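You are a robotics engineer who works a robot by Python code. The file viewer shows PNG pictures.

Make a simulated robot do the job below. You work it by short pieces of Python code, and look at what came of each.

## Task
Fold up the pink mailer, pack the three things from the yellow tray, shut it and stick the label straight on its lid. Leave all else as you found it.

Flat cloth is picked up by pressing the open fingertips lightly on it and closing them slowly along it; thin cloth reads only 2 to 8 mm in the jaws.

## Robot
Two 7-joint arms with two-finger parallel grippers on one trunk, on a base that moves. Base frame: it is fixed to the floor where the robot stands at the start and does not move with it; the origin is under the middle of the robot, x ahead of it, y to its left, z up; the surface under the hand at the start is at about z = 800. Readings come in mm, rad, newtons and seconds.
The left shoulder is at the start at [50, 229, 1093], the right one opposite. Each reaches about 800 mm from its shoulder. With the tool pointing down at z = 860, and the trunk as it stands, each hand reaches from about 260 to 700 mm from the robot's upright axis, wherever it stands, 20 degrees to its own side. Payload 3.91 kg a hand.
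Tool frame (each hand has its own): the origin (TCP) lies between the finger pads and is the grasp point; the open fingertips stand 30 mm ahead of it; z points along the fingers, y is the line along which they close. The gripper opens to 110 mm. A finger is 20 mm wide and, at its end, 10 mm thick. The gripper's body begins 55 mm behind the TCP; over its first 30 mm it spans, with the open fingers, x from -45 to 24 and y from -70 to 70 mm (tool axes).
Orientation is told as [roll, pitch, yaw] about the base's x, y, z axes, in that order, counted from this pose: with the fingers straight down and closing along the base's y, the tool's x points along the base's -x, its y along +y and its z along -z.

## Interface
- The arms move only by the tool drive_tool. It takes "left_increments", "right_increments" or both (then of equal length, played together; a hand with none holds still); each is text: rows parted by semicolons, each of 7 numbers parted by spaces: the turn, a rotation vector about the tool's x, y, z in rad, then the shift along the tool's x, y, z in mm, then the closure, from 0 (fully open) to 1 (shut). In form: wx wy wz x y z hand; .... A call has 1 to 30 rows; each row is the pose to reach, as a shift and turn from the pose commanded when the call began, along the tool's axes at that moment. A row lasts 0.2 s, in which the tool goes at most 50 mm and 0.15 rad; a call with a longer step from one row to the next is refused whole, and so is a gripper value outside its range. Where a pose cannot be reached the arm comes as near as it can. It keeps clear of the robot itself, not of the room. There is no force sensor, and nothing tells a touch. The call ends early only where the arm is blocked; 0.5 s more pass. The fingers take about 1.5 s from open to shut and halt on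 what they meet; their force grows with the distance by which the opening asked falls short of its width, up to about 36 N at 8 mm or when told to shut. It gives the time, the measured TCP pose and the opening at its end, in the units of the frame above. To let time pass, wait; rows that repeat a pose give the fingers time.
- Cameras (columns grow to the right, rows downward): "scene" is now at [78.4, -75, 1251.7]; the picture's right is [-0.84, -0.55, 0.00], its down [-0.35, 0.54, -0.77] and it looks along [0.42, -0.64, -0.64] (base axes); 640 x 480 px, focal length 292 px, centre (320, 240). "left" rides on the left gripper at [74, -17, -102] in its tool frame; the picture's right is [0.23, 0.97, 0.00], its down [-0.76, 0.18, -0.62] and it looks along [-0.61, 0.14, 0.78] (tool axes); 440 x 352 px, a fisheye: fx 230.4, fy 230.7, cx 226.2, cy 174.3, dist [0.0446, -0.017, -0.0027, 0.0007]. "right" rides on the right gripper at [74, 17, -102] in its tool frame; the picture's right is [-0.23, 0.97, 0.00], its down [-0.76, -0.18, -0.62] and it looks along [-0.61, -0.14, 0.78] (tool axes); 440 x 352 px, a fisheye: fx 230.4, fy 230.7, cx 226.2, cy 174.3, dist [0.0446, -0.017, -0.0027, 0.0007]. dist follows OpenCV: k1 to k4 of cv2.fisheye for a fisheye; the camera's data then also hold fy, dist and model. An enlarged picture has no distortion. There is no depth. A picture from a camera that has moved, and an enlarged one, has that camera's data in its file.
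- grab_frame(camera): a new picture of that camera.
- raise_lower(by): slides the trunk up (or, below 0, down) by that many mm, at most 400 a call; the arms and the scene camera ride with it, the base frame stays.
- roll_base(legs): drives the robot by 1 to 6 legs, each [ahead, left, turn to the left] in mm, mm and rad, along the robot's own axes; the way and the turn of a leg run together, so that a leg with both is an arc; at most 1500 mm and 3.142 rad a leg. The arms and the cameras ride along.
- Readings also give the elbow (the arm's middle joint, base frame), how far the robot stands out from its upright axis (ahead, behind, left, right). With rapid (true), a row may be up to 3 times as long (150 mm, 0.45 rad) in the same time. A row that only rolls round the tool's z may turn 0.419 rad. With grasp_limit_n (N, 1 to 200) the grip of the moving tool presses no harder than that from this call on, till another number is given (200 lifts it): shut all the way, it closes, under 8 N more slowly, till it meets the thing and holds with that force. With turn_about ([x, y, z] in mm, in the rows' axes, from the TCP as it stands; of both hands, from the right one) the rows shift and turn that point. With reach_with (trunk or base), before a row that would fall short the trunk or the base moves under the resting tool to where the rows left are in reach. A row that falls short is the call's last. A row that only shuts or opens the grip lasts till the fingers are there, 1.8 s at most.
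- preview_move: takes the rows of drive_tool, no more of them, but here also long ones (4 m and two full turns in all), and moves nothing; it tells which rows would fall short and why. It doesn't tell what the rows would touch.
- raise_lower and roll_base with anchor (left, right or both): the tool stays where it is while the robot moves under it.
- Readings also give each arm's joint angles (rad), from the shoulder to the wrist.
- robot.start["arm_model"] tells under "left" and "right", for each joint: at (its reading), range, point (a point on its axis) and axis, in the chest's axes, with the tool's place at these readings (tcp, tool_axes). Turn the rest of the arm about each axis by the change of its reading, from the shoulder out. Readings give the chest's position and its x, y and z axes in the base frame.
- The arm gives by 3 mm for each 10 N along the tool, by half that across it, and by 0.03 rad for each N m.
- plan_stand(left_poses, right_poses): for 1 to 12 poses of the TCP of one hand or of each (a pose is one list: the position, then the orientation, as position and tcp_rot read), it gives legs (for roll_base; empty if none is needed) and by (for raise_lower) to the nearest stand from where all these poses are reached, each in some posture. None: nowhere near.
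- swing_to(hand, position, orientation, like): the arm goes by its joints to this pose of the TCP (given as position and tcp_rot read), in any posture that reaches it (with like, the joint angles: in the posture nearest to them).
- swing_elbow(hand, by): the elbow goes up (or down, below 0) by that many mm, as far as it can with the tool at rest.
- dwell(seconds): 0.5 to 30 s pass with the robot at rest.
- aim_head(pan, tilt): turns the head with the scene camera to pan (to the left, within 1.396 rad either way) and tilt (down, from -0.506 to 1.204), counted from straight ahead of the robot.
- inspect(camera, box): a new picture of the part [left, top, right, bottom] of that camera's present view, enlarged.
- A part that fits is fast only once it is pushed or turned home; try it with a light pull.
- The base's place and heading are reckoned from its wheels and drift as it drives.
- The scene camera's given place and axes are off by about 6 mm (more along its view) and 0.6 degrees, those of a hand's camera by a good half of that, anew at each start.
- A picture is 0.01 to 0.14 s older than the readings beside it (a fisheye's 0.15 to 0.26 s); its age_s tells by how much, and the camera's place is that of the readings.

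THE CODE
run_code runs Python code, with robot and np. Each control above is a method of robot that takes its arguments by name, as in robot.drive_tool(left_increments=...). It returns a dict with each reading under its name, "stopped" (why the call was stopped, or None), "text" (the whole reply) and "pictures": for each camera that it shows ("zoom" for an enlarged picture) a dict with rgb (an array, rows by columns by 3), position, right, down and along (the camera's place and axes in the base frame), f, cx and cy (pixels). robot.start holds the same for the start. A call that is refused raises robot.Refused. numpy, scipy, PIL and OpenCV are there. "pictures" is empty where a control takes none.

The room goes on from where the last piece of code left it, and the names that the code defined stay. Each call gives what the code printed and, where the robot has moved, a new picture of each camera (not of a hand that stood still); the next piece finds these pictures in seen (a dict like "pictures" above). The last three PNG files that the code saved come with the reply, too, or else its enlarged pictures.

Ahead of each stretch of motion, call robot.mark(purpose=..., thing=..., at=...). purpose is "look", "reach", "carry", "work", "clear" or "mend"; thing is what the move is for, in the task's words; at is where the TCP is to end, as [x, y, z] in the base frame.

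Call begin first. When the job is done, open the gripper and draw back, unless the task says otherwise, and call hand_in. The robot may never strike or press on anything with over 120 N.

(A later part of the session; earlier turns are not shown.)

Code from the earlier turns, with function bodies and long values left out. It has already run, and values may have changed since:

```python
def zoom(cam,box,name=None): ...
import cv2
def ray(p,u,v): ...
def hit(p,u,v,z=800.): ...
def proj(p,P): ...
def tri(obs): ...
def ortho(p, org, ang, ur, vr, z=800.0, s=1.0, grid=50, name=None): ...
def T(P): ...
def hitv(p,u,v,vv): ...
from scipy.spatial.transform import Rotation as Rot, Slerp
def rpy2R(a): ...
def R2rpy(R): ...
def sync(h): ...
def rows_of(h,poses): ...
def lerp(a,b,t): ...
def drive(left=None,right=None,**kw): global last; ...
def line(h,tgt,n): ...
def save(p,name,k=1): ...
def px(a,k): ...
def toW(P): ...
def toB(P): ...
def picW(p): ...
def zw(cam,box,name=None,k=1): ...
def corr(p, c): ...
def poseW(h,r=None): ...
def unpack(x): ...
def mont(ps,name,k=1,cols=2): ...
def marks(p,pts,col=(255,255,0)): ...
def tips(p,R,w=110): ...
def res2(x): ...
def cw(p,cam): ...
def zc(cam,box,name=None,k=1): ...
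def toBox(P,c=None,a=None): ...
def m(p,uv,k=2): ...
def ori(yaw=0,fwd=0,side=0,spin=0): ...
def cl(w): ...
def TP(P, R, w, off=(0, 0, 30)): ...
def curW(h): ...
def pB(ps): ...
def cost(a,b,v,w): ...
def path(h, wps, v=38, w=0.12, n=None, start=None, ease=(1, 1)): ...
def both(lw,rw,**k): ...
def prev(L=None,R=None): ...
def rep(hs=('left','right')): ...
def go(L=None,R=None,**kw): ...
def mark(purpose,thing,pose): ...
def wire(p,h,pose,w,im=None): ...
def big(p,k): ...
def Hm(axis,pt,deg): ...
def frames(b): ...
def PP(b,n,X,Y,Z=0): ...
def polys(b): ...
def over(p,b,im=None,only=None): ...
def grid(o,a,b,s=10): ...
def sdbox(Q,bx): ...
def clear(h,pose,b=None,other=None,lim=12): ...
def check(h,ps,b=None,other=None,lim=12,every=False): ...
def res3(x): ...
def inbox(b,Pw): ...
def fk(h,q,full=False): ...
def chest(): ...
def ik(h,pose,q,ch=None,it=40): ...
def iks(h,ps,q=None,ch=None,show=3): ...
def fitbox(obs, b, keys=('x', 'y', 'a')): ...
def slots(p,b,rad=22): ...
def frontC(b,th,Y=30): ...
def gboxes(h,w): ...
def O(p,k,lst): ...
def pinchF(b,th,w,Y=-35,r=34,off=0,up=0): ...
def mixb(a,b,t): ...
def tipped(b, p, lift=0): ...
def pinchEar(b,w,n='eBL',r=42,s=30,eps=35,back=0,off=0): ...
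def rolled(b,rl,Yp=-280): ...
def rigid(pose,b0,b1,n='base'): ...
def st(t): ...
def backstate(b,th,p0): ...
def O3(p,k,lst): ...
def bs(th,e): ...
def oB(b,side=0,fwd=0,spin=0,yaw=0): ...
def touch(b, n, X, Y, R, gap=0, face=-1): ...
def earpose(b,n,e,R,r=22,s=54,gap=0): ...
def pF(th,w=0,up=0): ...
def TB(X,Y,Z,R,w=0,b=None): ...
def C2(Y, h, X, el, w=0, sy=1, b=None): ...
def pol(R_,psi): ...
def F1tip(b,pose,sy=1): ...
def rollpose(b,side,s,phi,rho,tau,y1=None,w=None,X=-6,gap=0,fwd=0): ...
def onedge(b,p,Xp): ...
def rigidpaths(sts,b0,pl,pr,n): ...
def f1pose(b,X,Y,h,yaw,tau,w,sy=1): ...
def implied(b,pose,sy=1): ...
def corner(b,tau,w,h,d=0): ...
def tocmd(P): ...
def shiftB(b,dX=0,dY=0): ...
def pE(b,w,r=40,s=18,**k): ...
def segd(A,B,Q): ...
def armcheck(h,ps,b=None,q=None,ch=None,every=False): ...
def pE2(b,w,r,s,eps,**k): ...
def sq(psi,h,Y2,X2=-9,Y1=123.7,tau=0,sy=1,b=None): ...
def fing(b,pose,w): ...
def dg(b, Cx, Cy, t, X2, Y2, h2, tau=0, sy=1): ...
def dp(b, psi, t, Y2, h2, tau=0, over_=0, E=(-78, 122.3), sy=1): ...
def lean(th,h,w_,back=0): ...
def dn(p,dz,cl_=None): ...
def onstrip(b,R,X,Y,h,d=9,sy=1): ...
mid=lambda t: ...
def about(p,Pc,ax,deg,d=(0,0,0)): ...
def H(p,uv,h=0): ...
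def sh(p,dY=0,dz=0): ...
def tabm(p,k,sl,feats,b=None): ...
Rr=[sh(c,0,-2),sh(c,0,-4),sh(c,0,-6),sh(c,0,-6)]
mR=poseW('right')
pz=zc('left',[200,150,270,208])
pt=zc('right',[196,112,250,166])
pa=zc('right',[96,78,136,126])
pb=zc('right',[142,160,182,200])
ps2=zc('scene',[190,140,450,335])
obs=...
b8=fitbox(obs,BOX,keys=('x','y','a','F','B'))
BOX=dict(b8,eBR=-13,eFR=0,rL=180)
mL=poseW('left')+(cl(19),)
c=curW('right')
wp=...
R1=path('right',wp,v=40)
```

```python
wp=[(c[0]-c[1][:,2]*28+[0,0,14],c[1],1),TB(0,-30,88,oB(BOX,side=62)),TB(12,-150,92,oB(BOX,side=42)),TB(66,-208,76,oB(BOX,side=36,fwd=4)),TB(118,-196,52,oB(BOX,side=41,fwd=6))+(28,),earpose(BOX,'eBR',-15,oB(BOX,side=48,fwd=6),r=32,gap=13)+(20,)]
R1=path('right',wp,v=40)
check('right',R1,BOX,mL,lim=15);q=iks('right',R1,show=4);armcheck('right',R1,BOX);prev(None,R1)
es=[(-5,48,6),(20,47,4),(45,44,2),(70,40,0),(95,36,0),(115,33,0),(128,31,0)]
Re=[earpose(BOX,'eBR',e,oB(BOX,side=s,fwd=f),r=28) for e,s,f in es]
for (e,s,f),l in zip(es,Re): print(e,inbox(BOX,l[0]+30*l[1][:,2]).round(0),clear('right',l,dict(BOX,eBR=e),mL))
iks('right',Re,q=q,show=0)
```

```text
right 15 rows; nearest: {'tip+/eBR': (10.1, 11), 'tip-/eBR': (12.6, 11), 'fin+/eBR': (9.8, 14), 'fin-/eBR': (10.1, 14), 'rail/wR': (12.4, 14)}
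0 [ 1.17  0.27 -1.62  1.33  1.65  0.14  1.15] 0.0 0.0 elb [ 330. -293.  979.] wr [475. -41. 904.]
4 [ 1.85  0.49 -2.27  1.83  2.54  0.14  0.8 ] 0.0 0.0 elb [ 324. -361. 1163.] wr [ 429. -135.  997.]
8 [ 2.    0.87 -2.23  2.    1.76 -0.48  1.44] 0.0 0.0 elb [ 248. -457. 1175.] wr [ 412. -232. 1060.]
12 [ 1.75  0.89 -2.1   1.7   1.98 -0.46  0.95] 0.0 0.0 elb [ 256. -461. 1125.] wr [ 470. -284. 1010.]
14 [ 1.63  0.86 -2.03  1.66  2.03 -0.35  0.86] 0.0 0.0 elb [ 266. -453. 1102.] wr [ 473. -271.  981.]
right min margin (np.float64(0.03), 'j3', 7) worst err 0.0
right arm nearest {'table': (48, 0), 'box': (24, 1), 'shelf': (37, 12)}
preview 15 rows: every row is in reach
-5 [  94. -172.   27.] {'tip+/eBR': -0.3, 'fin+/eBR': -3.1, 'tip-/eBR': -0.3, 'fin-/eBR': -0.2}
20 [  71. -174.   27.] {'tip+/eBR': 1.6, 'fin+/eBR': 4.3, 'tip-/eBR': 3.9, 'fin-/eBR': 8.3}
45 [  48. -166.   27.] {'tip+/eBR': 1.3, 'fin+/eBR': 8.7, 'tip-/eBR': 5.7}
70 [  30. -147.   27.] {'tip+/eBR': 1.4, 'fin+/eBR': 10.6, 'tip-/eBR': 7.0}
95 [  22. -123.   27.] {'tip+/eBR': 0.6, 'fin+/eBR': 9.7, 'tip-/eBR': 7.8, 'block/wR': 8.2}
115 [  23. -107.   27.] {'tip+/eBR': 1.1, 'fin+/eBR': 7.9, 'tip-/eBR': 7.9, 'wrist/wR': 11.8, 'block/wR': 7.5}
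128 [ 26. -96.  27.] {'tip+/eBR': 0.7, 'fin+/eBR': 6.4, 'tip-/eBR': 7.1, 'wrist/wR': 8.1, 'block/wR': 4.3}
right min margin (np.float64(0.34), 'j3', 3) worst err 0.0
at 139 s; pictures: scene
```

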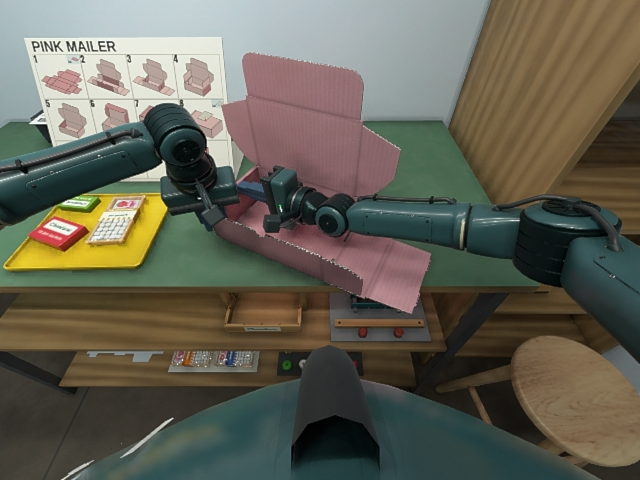

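```python
cL=curW('left');hold=(cL[0]+[0,0,-1],cL[1],cl(12))
mark('reach','pink mailer (right back ear)',R1[-1])
r=go([hold]*len(R1),R1,grasp_limit_n=24)
ps2=zc('scene',[190,140,450,335]);save(over(big(ps2,1.8),BOX),'s.png')
pr=big(cw(robot.grab_frame(camera='right')['pictures']['right'],'right'),2);save(over(pr,BOX),'r.png')
```

```text
left tcp [512.1 197.2 860.7] tip [518.6 198.9 831.5] err [ 0.8 -1.   2.5] rot err [-0.006 -0.001  0.001] w 18.6 q [1.299, 0.738, -1.375, 1.721, 1.164, -1.529, 1.239] elbow [ 281.  425. 1037.]
right tcp [ 548.4 -152.3  853.3] tip [ 560.6 -133.4  833.4] err [-0.9 -0.8 -1. ] rot err [ 0.003 -0.003 -0.002] w 0.1 q [1.634, 0.855, -2.044, 1.662, 2.037, -0.344, 0.857] elbow [ 265. -456. 1103.]
clock 142.5 chest [  -1.6   -1.6 1098.4]
at 143 s; pictures: scene, right, s.png, r.png
```

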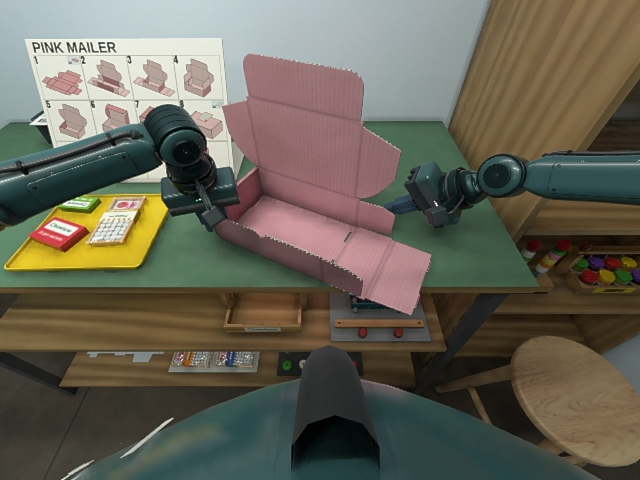

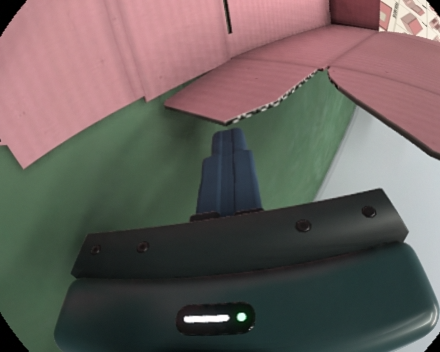

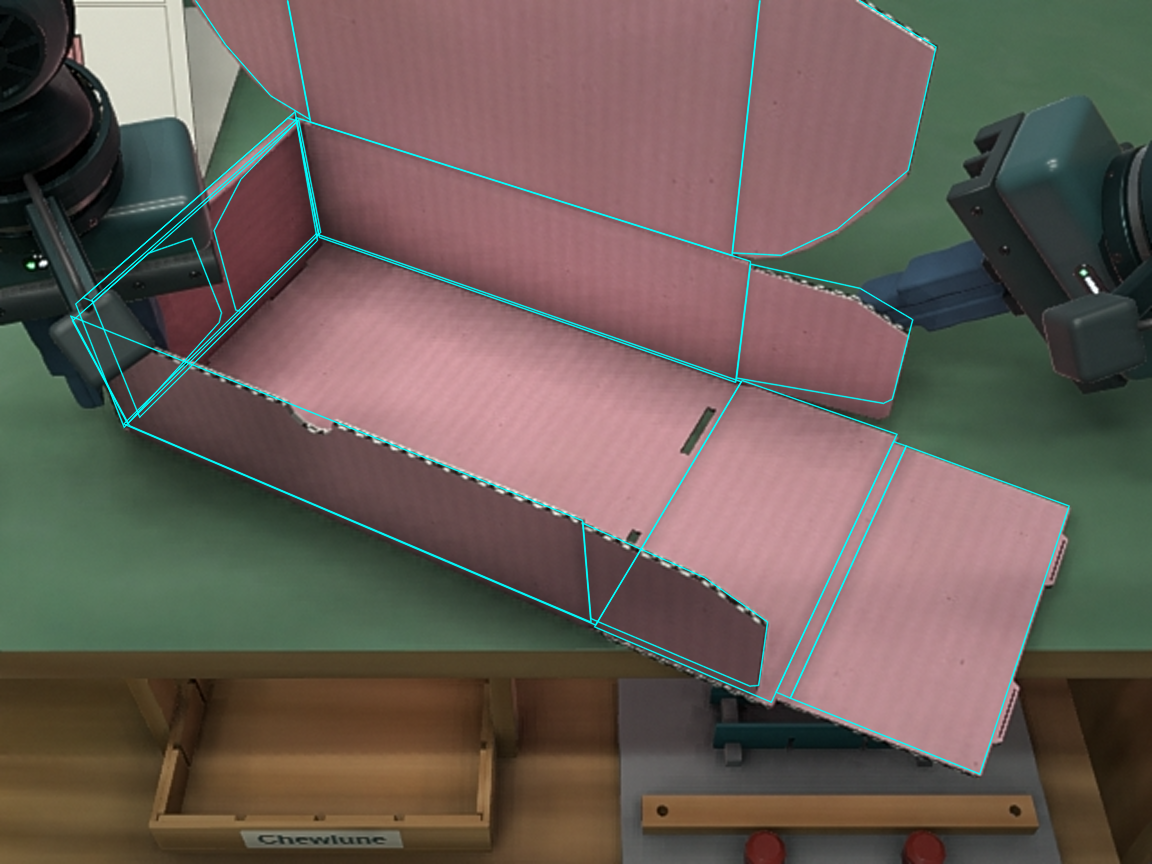

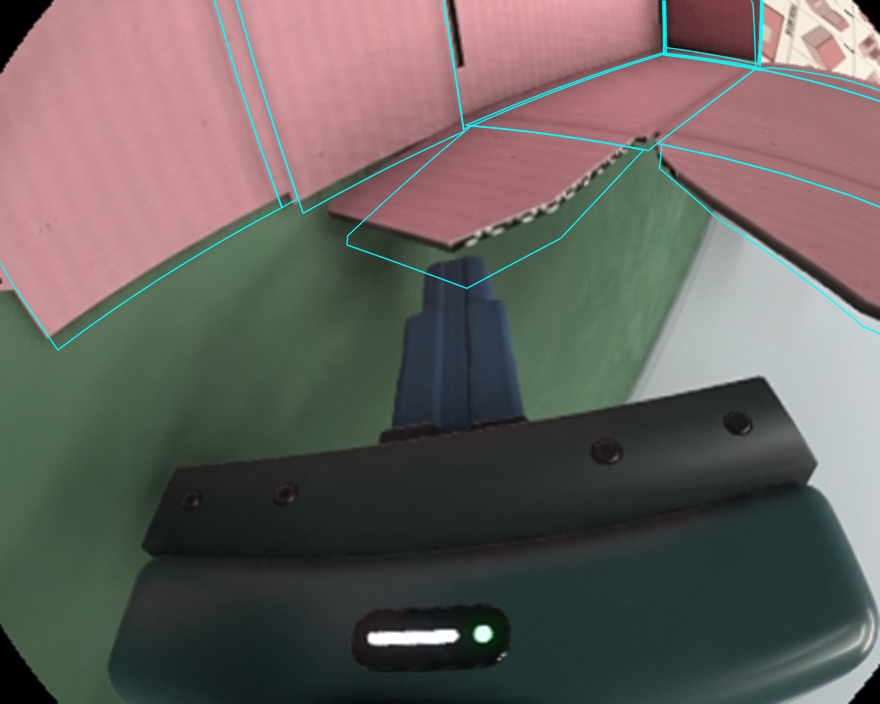

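```python
es=[(-5,48,6),(20,47,6),(45,44,6),(70,40,6),(95,36,6),(115,33,6),(130,31,6)]
Re=path('right',[earpose(BOX,'eBR',e,oB(BOX,side=s,fwd=f),r=28) for e,s,f in es],v=17)
wp=[earpose(BOX,'eBR',96,oB(BOX,side=34,fwd=4),r=28,gap=2)+(22,),earpose(BOX,'eBR',60,oB(BOX,side=36,fwd=0),r=32,gap=5)+(22,),TB(-4,-198,52,oB(BOX,side=36,fwd=-4)),TB(-64,-210,66,oB(BOX,side=36,fwd=-8)),TB(-120,-196,56,oB(BOX,side=37,fwd=-8)),earpose(BOX,'eFR',0,oB(BOX,side=38,fwd=-6),r=32,gap=14)+(20,)]
R2=path('right',wp,v=32,start=Re[-1])
check('right',R2[4:],dict(BOX,eBR=62),mL,lim=15);q=iks('right',Re+R2,show=5);armcheck('right',Re+R2,BOX);ok=prev(None,Re+R2)
ef=[(12,38,-6),(35,38,-5),(60,38,-3),(85,36,0),(110,33,0),(130,31,0)]
Rf=[earpose(BOX,'eFR',e,oB(BOX,side=s,fwd=f),r=30) for e,s,f in ef]
for (e,s,f),l in zip(ef,Rf): print(e,inbox(BOX,l[0]+30*l[1][:,2]).round(0),clear('right',l,dict(BOX,eBR=62,eFR=e),mL))
iks('right',Rf,q=q,show=0);print(len(Re),len(R2))
```

```text
right 9 rows; nearest: {'tip+/eBR': (14.5, 0), 'tip+/eFR': (12.9, 8), 'fin+/eFR': (10.0, 8), 'tip-/eFR': (14.0, 8), 'fin-/eFR': (11.7, 8)}
0 [ 1.65  0.86 -2.07  1.69  2.02 -0.33  0.88] 0.0 0.0 elb [ 264. -454. 1106.] wr [ 465. -270.  979.]
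5 [ 1.79  0.79 -2.21  1.94  1.29 -0.35  1.75] 0.0 0.0 elb [ 276. -438. 1137.] wr [ 412. -212.  993.]
10 [ 1.81  0.49 -2.14  1.76  1.46 -0.57  1.81] 0.0 0.0 elb [ 325. -361. 1154.] wr [ 445. -121. 1018.]
15 [ 1.81  0.81 -2.15  1.91  1.71 -0.52  1.45] 0.0 0.0 elb [ 270. -444. 1142.] wr [ 425. -218. 1018.]
20 [ 1.91  0.87 -2.21  2.38  1.23 -0.52  2.15] 0.0 0.0 elb [ 252. -457. 1159.] wr [ 301. -187. 1036.]
23 [ 1.77  0.78 -2.17  2.29  1.   -0.52  2.3 ] 0.0 0.0 elb [ 279. -436. 1133.] wr [ 312. -166. 1004.]
right min margin (np.float64(0.13), 'j4', 20) worst err 0.0
right arm nearest {'shelf': (47, 0), 'box': (23, 10)}
preview 24 rows: every row is in reach
12 [ -83. -175.   29.] {'tip+/eFR': 1.9, 'fin+/eFR': -0.7, 'tip-/eFR': 4.4, 'fin-/eFR': 3.2}
35 [ -61. -172.   31.] {'tip+/eFR': 2.2, 'fin+/eFR': 3.6, 'tip-/eFR': 6.9, 'fin-/eFR': 11.5}
60 [ -40. -157.   33.] {'tip+/eFR': 2.1, 'fin+/eFR': 7.5, 'tip-/eFR': 7.3}
85 [ -27. -132.   34.] {'tip+/eFR': 1.5, 'fin+/eFR': 9.4, 'tip-/eFR': 7.9}
110 [ -26. -111.   34.] {'tip+/eFR': 0.9, 'fin+/eFR': 8.7, 'tip-/eFR': 8.1}
130 [-31. -94.  34.] {'tip+/eFR': 1.0, 'fin+/eFR': 7.3, 'tip-/eFR': 6.7}
right min margin (np.float64(0.28), 'j4', 0) worst err 0.0
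11 13
at 143 s; pictures: scene
```

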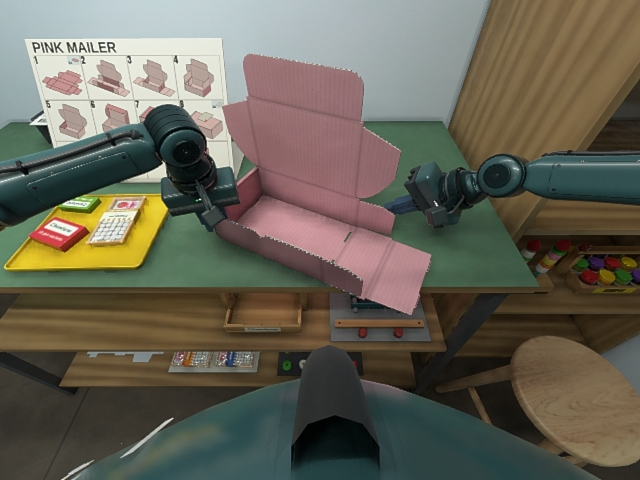

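```python
mark('work','pink mailer (fold the right back ear in)',Re[-1]);r=go(None,Re)
Pe=zc('scene',[190,140,450,335])
mark('reach','pink mailer (right front ear)',R2[-1]);r=go(None,R2)
BOX['eBR']=62
ps2=zc('scene',[190,140,450,335]);save(over(big(ps2,1.8),BOX),'s.png');save(over(big(Pe,1.4),dict(BOX,eBR=130)),'l.png')
```

```text
right tcp [504.3 -40.8 855. ] tip [513.8 -28.1 829.5] err [-0.6  1.  -0.6] rot err [0.008 0.    0.004] w 0.1 q [1.791, 0.499, -2.117, 1.763, 1.452, -0.581, 1.792] elbow [ 323. -365. 1148.]
clock 145.2 chest [  -1.4   -2.4 1098. ]
right tcp [353.2 -56.8 853. ] tip [359.5 -39.2 829.5] err [ 1.3 -1.7 -1.8] rot err [0.003 0.001 0.001] w 0.1 q [1.712, 0.803, -2.11, 2.286, 1.026, -0.548, 2.236] elbow [ 276. -439. 1122.]
clock 148.4 chest [  -1.    -1.2 1097.4]
at 148 s; pictures: scene, right, s.png, l.png
```

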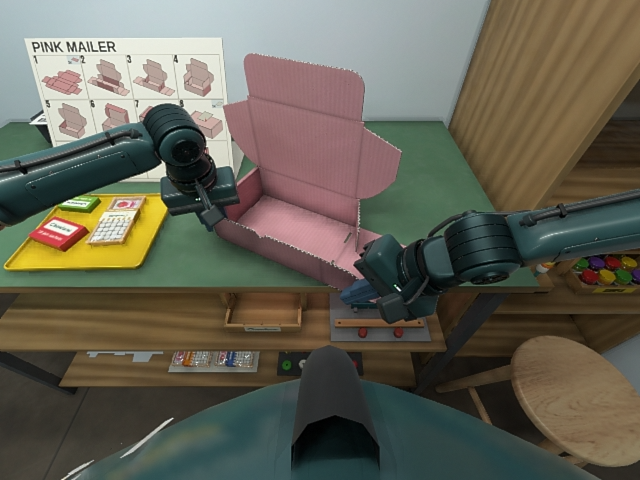

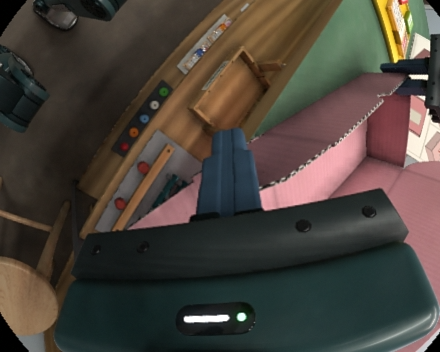

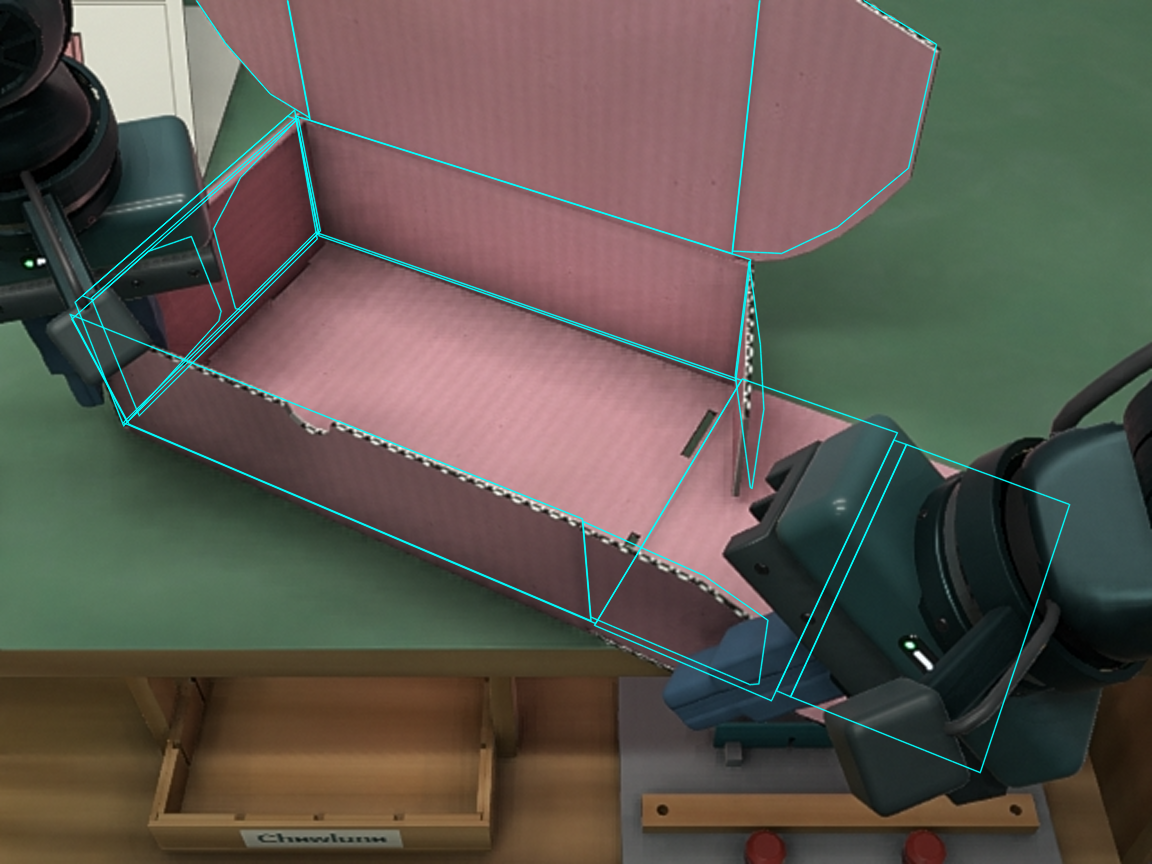

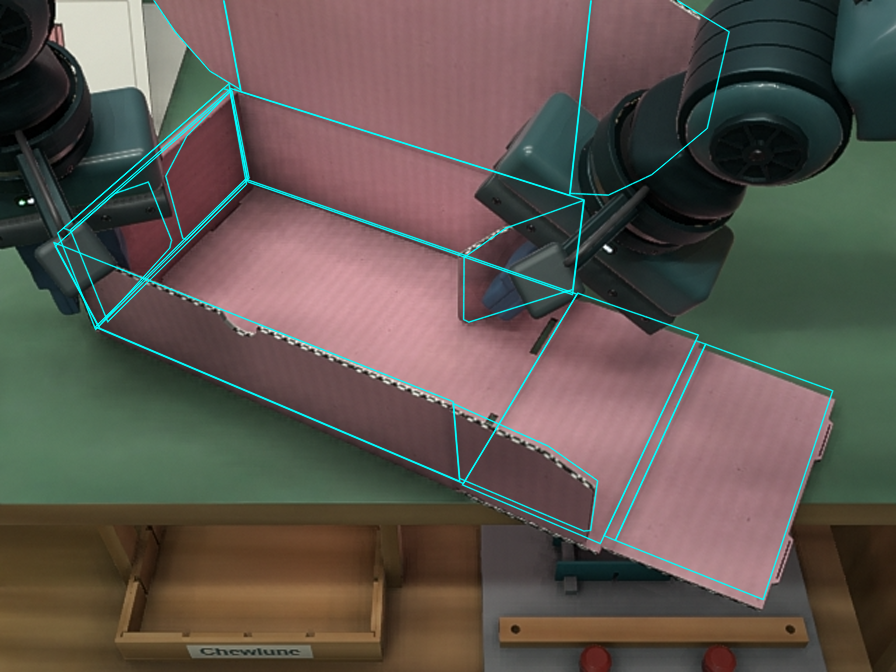

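```python
BOX=dict(shiftB(BOX,-1.5,-0.5),eBR=67,a=-27.6)
Rf=path('right',[earpose(BOX,'eFR',e,oB(BOX,side=s,fwd=f),r=30) for e,s,f in ef],v=17)
def tiplow(b,X,Y,h,R,w=0):
    # lowest corner of the fingertips at (X,Y,h)
    V=np.array([[x,s*(w/2+dy),z] for x in(-9,9) for s in(-1,1) for dy,z in((0,30),(6,30),(10,26))])@R.T;lo_=V[:,2].min();m=V[V[:,2]<lo_+.3].mean(0)
    return (PP(b,'base',X,Y,h)-np.r_[m[:2],lo_],R,cl(w))
Rpin=oB(BOX,side=42)
wp=[earpose(BOX,'eFR',96,oB(BOX,side=34),r=30,gap=2)+(22,),earpose(BOX,'eFR',62,oB(BOX,side=38),r=30,gap=5)+(22,),TB(-14,-212,32,oB(BOX,side=41)),tiplow(BOX,4,-246,12,Rpin)+(25,),tiplow(BOX,5,-250,-4,Rpin)+(10,)]
R3=path('right',wp,v=32,start=Rf[-1])
check('right',R3[3:],dict(BOX,eFR=66),mL,lim=10);iks('right',Rf+R3,show=0);print(PP(BOX,'base',5,-250))
mark('work','pink mailer (fold the right front ear in)',Rf[-1]);r=go(None,Rf)
mark('reach','pink mailer (hold the flat right side panel)',R3[-1]);r=go(None,R3)
BOX['eFR']=66
ps2=zc('scene',[190,140,450,335]);save(over(big(ps2,1.8),BOX),'s.png')
pr=big(cw(robot.grab_frame(camera='right')['pictures']['right'],'right'),2);save(over(pr,BOX),'r.png')
```

```text
right 7 rows; nearest: {'tip+/eFR': (8.7, 0), 'tip-/table': (-2.5, 6), 'tip-/rR': (-2.6, 6), 'tip+/table': (1.8, 6), 'tip+/rR': (1.1, 6), 'fin-/table': (9.5, 6), 'fin-/rR': (8.9, 6)}
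right min margin (np.float64(0.23), 'j4', 0) worst err 0.0
[ 420.245 -156.824  803.   ]
right tcp [452.6 -18.4 863.1] tip [459.8  -4.8 837.4] err [-1.1 -2.6  0.4] rot err [-0.002 -0.001 -0.   ] w 0.1 q [1.833, 0.485, -2.124, 1.904, 1.433, -0.578, 1.974] elbow [ 326. -359. 1163.]
clock 150.7 chest [  -2.8   -2.1 1098. ]
right tcp [ 415.6 -169.8  829.5] tip [ 425.2 -151.8  807.4] err [ 1.3 -1.6  4.2] rot err [ 0.008 -0.01  -0.002] w 0.1 q [1.681, 1.122, -2.168, 2.108, 1.449, -0.379, 1.426] elbow [ 199. -504. 1101.]
clock 153.0 chest [  -3.3   -1.9 1098.4]
at 153 s; pictures: scene, right, s.png, r.png
```

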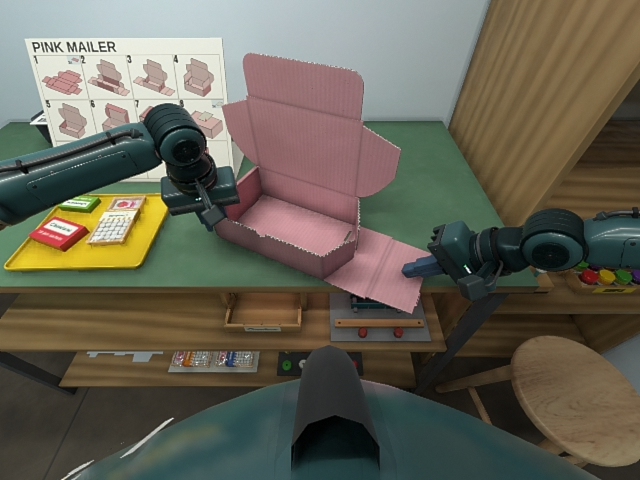

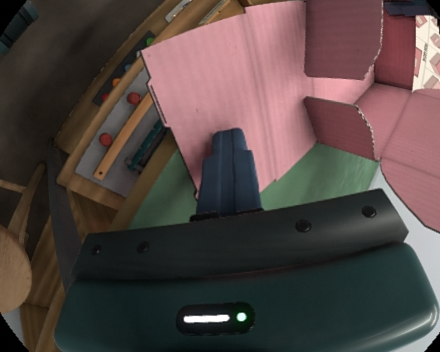

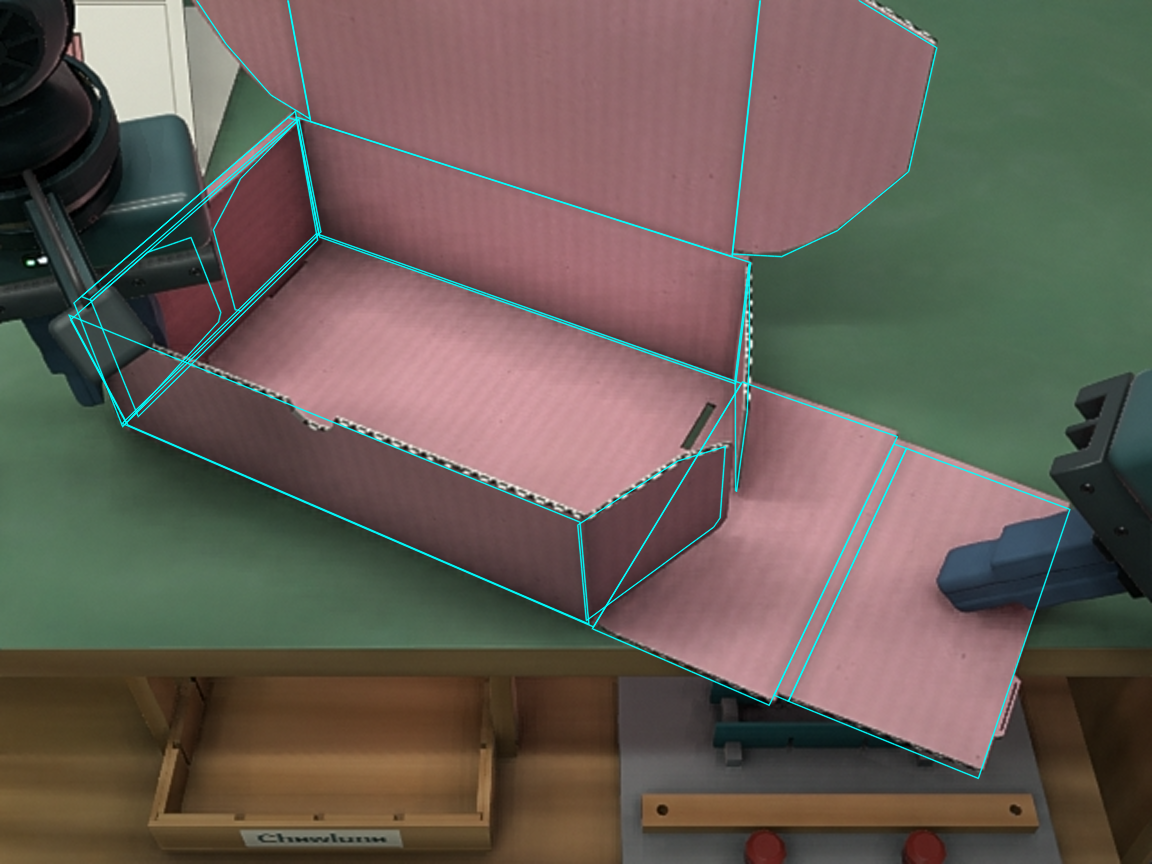

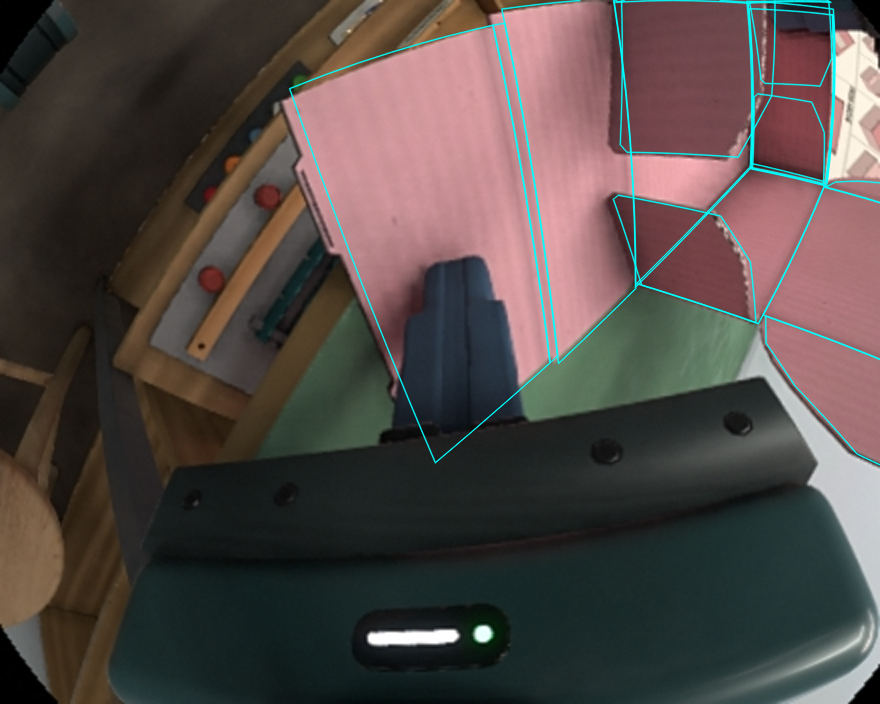

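```python
obs=slots(ps2,BOX)[-1:]+O(ps2,1.8,[((977,772),'rR',-71.3,-277),((897,436),'sR',78,-197.5),((583,517),'F',-151.7,-119),((123,428),'base',-79,121.5),((937,44),'wR',270.6,-176.3),((297,115),'B',151.5,119),((751,262),'B',151.5,-119)])
b9=fitbox(obs,BOX,keys=('x','y','a','F','B'));BOX=b9
mR=poseW('right')+(1,);c=curW('left');mL=poseW('left')
RL=oB(BOX,side=-12,spin=-90)
o=(mL[0],c[1],cl(34))
def mixR(R0,R1,t): return Slerp([0,1],Rot.from_matrix([R0,R1]))(t).as_matrix()
wp=[(mL[0]-c[1][:,2]*35+frames(BOX)['base'][:3,0]*5,c[1],cl(40)),TB(-60,95,102,mixR(c[1],RL,.12),44),TB(-25,-30,112,mixR(c[1],RL,.6),46),TB(-4,-150,100,RL,46),TB(0,-186,66,RL,46),TB(0,-178,22,RL,46)+(30,)]
L1=[o]+path('left',wp,start=o,v=42,w=.14)
check('left',L1,BOX,mR,every=True);q=iks('left',L1,show=4);armcheck('left',L1,BOX);prev(L1)
L2=path('left',[TB(0,-152,8,RL,46),TB(0,-108,6,RL,46)+(20,),tiplow(BOX,0,-97.5,-4,RL,46)+(7,)],v=22,start=L1[-1])
print(clear('left',L2[-1],dict(BOX,eFR=134,eBR=134,sR=78,rR=8),mR,lim=20),inbox(BOX,L2[-1][0]+30*RL[:,2]))
```

```text
{'x': 532.5, 'y': 66.5, 'a': -27.5, 'F': 85.2, 'B': 90.1} resid [-0.4  0.3  1.1  1.1  0.3 -0.9  0.1  0.1 -1.3 -1.5  0.2  0.3 -0.2  0.3  0.1 -0.8]
0 [519. 201. 831.] {'tip+/F': 7.2, 'fin+/F': 5.9, 'tip-/F': 8.1, 'fin-/F': 5.3, 'tip+/eFL': 7.2, 'fin+/eFL': 6.0, 'tip-/eFL': 11.5, 'tip+/sL': 7.8, 'fin+/sL': 7.8, 'tip-/rL': 8.7, 'fin-/rL': 11.7}
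1 [517. 198. 853.] {'tip+/F': 6.0, 'fin+/F': 6.1, 'tip-/F': 10.2, 'fin-/F': 9.0, 'tip+/eFL': 6.1, 'fin+/eFL': 6.6, 'tip+/sL': 7.8, 'fin+/sL': 7.9}
2 [518. 191. 882.] {'tip+/F': 5.3, 'tip+/eFL': 6.9, 'tip+/sL': 5.5, 'tip+/tL': 8.0, 'tip+/rL': 11.3}
3 [522. 183. 902.] {}
4 [523. 172. 906.] {}
5 [522. 160. 909.] {}
6 [519. 146. 911.] {}
7 [516. 131. 912.] {}
8 [513. 114. 913.] {}
9 [509.  98. 914.] {}
10 [504.  81. 915.] {}
11 [500.  64. 915.] {}
12 [496.  48. 915.] {}
13 [491.  32. 915.] {}
14 [487.  17. 914.] {}
15 [482.   2. 913.] {}
16 [477. -14. 911.] {}
17 [471. -31. 909.] {}
18 [465. -50. 906.] {}
19 [457. -73. 899.] {}
20 [447. -98. 868.] {}
21 [448. -96. 839.] {}
22 [450. -91. 825.] {'fin-/eFR': 11.6}
left 23 rows; nearest: {'tip+/F': (5.3, 2), 'fin+/F': (5.9, 0), 'tip-/F': (8.1, 0), 'fin-/F': (5.3, 0), 'tip+/eFL': (6.1, 1), 'fin+/eFL': (6.0, 0), 'tip-/eFL': (11.5, 0), 'tip+/sL': (5.5, 2), 'fin+/sL': (7.8, 0), 'tip-/rL': (8.7, 0), 'fin-/rL': (11.7, 0), 'tip+/tL': (8.0, 2), 'tip+/rL': (11.3, 2), 'fin-/eFR': (11.6, 22)}
0 [ 1.3   0.73 -1.38  1.71  1.16 -1.53  1.24] 0.0 0.0 elb [ 282.  420. 1038.] wr [ 471.  187. 1045.]
4 [ 1.43  0.7  -1.32  1.71  1.31 -1.61  0.9 ] 0.0 0.0 elb [ 295.  411. 1069.] wr [ 474.  175. 1121.]
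8 [ 1.45  0.61 -1.32  1.69  1.39 -1.57  0.44] 0.0 0.0 elb [ 311.  388. 1071.] wr [ 472.  141. 1128.]
12 [ 1.46  0.46 -1.32  1.61  1.48 -1.56 -0.02] 0.0 0.0 elb [ 331.  348. 1071.] wr [ 475.   90. 1130.]
16 [ 1.46  0.28 -1.33  1.48  1.55 -1.58 -0.51] 0.0 0.0 elb [ 348.  296. 1071.] wr [ 482.   32. 1126.]
20 [ 1.41  0.04 -1.4   1.31  1.53 -1.54 -0.8 ] 0.0 0.0 elb [ 354.  219. 1053.] wr [ 468.  -58. 1083.]
22 [ 1.35  0.05 -1.45  1.29  1.48 -1.47 -0.84] 0.0 0.0 elb [ 350.  224. 1032.] wr [ 471.  -51. 1040.]
left min margin (np.float64(0.38), 'j6', 3) worst err 0.0
left arm nearest {'box': (26, 22)}
preview 23 rows: every row is in reach
{'tip+/table': -1.5, 'tip-/table': -2.0, 'tip+/base': -2.3, 'fin+/base': 19.9, 'tip-/base': -2.3, 'fin-/base': 19.9, 'rail/F': 19.4, 'rail/B': 13.1, 'rail/lid': 12.8, 'body/lid': 18.8, 'tip-/eFR': 12.0, 'fin-/eFR': 3.5, 'rail/eFR': 9.2, 'tip+/eBR': 11.1, 'fin+/eBR': 0.1, 'rail/eBR': 11.8, 'rail/wR': 13.1, 'body/wR': 18.8, 'tip+/sR': 5.5, 'fin+/sR': 14.3, 'tip-/sR': 5.5, 'fin-/sR': 14.3, 'block/rR': 8.6} [   0.    -106.303   -2.129]
at 153 s; pictures: scene
```

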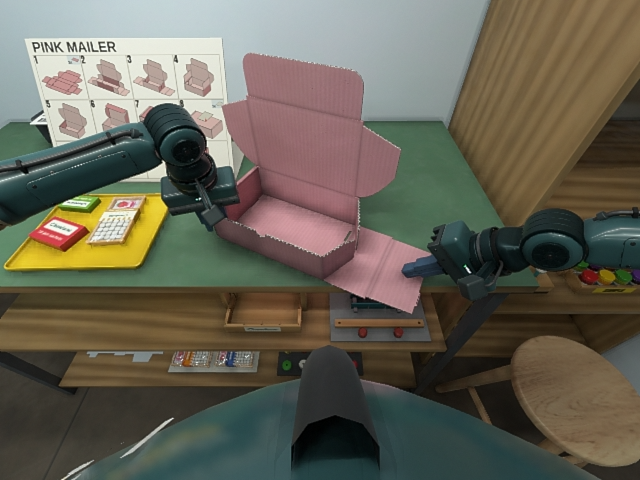

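```python
mark('clear','pink mailer (left wall)',o)
r=go([o,o],None,grasp_limit_n=200)
ps3=zc('scene',[215,160,295,220]);save(np.clip(ps3['rgb']*1.3,0,255).astype(np.uint8),'s.png',1.6)
pz=zc('left',[190,140,280,215]);save(np.clip(pz['rgb']*1.6,0,255).astype(np.uint8),'l.png',2)
```

```text
left tcp [512.6 196.3 861.5] tip [519.  198.2 832.2] err [ 0.  -2.4  1.5] rot err [0.    0.003 0.001] w 33.6 q [1.304, 0.728, -1.377, 1.712, 1.164, -1.539, 1.241] elbow [ 286.  422. 1035.]
clock 154.3 chest [  -3.1   -1.9 1098.1]
at 154 s; pictures: scene, left, s.png, l.png
```

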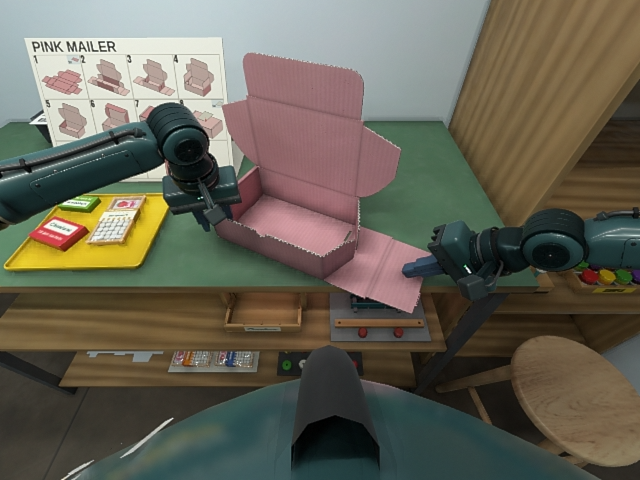

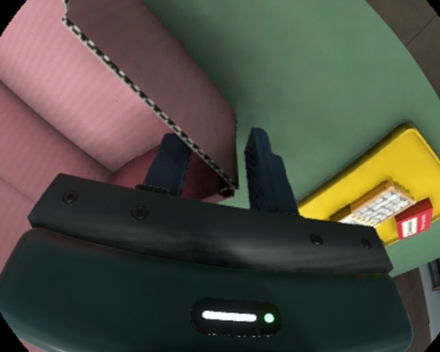

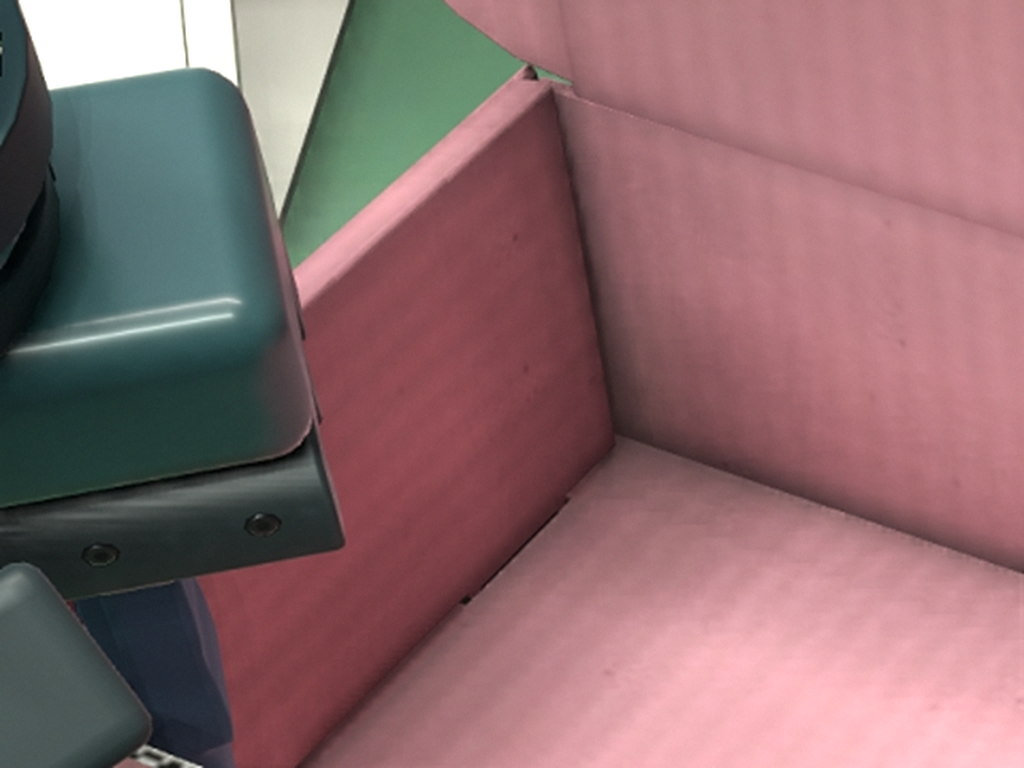

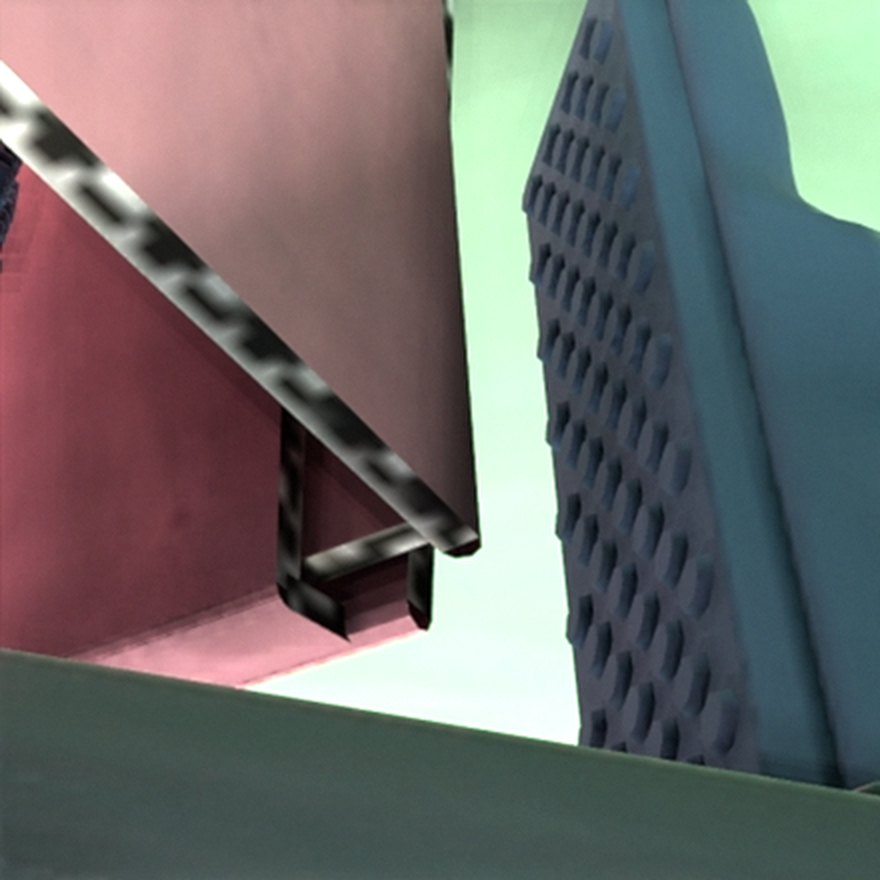

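```python
mark('reach','pink mailer (right ears)',L1[-1])
r=go(L1[1:],None);rep(['right'])
ps2=zc('scene',[190,140,450,335]);save(over(big(ps2,1.8),BOX),'s.png')
pr=big(cw(robot.grab_frame(camera='right')['pictures']['right'],'right'),2);save(over(pr,BOX),'r.png')
pl=big(cw(robot.grab_frame(camera='left')['pictures']['left'],'left'),2);save(over(pl,BOX),'l.png')
```

```text
left tcp [453.2 -86.4 855.3] tip [450.4 -91.9 826. ] err [ 0.  -0.5  1. ] rot err [-0.    -0.001  0.001] w 45.4 q [1.332, 0.051, -1.429, 1.295, 1.461, -1.484, -0.833] elbow [ 352.  222. 1027.]
clock 159.1 chest [  -2.4   -1.5 1098.9]
right tcp [ 415.6 -169.8  829.5] tip [ 425.2 -151.8  807.5] err [ 1.3 -1.6  4.2] rot err [ 0.01  -0.011 -0.002] w 0.1 q [1.679, 1.122, -2.168, 2.108, 1.445, -0.377, 1.428] elbow [ 201. -503. 1101.]
clock 159.1 chest [  -2.4   -1.5 1098.9]
at 159 s; pictures: scene, left, s.png, r.png, l.png
```

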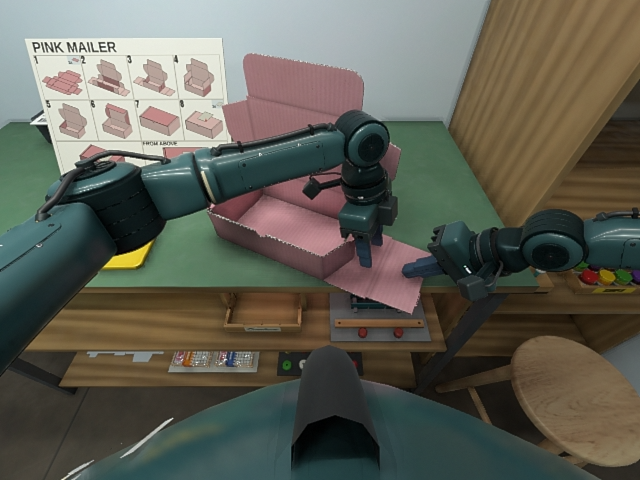

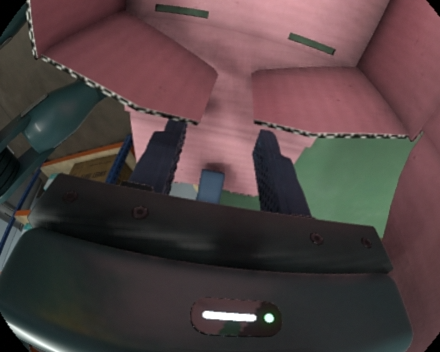

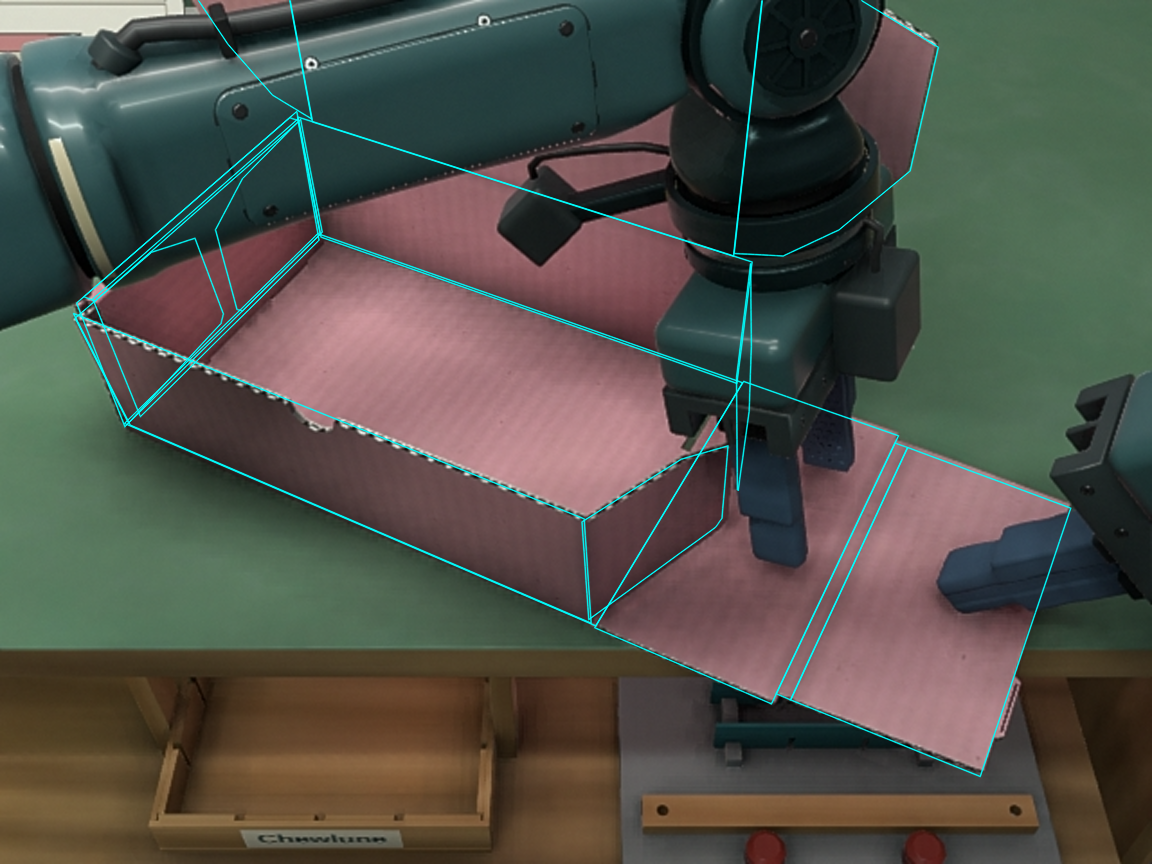

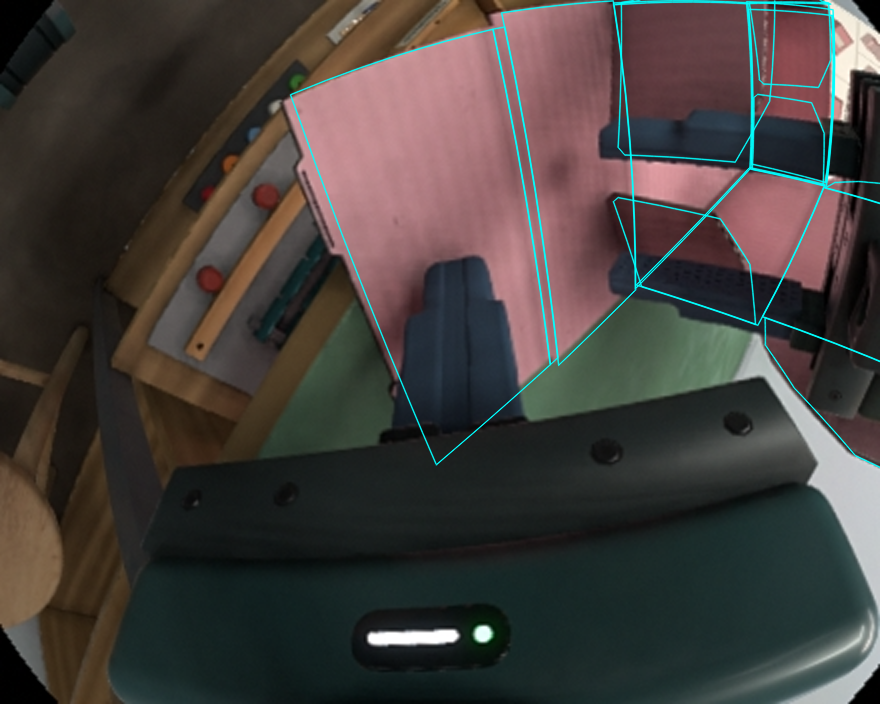

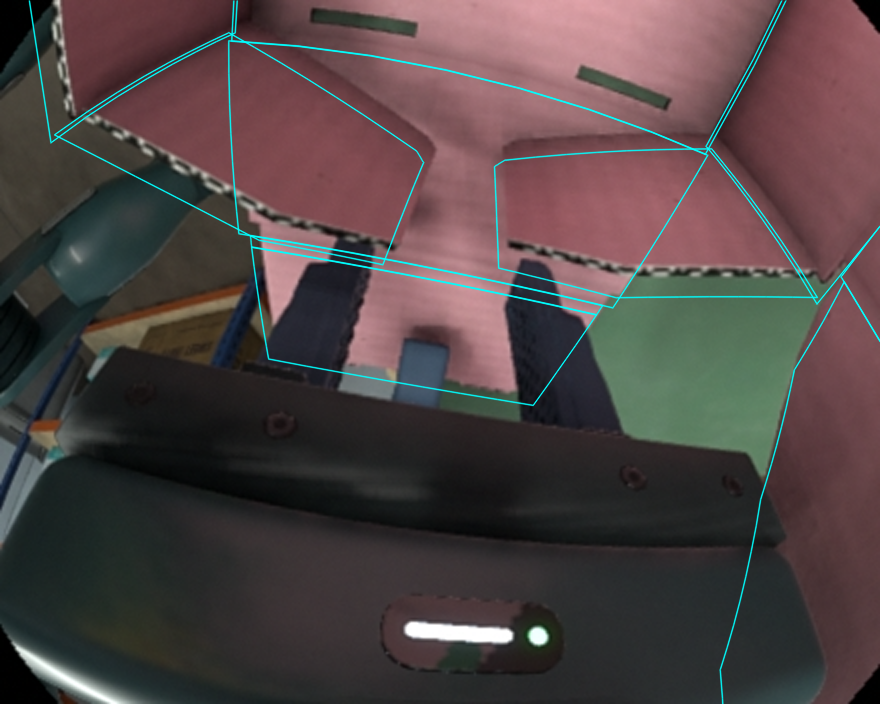

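```python
obs=[(pl,np.array(uv,float),n,X,Y) for uv,n,X,Y in(((364,22),'base',-40,-114.7),((623,88),'base',40,-114.7),((76,118),'F',-151.7,-119),((822,278),'B',151.5,-119))]
BL=fitbox(obs,BOX,keys=('x','y','a'));print(inbox(BOX,PP(BL,'base',0,-121.5)).round(1))
mL=poseW('left');print(inbox(BL,mL[0]+30*mL[1][:,2]).round(1))
im=pl['rgb'].copy()
for s in(1,-1):
    V=np.array([mL[0]+mL[1]@[x,s*45.4/2,z] for x,z in((10,-20),(10,30),(-10,30),(-10,-20))]);cv2.polylines(im,[proj(pl,V).astype(np.int32)],False,(255,255,0),1)
save(over(pl,BL,im),'l.png')
```

```text
{'x': 535.9, 'y': 69.1, 'a': -27.2} resid [-1.  -0.9  2.  -0.1 -4.5  1.7  3.1  3.8]
[   2.5 -117.6    0. ]
[  -2.5 -182.3   23. ]
at 159 s; pictures: l.png
```

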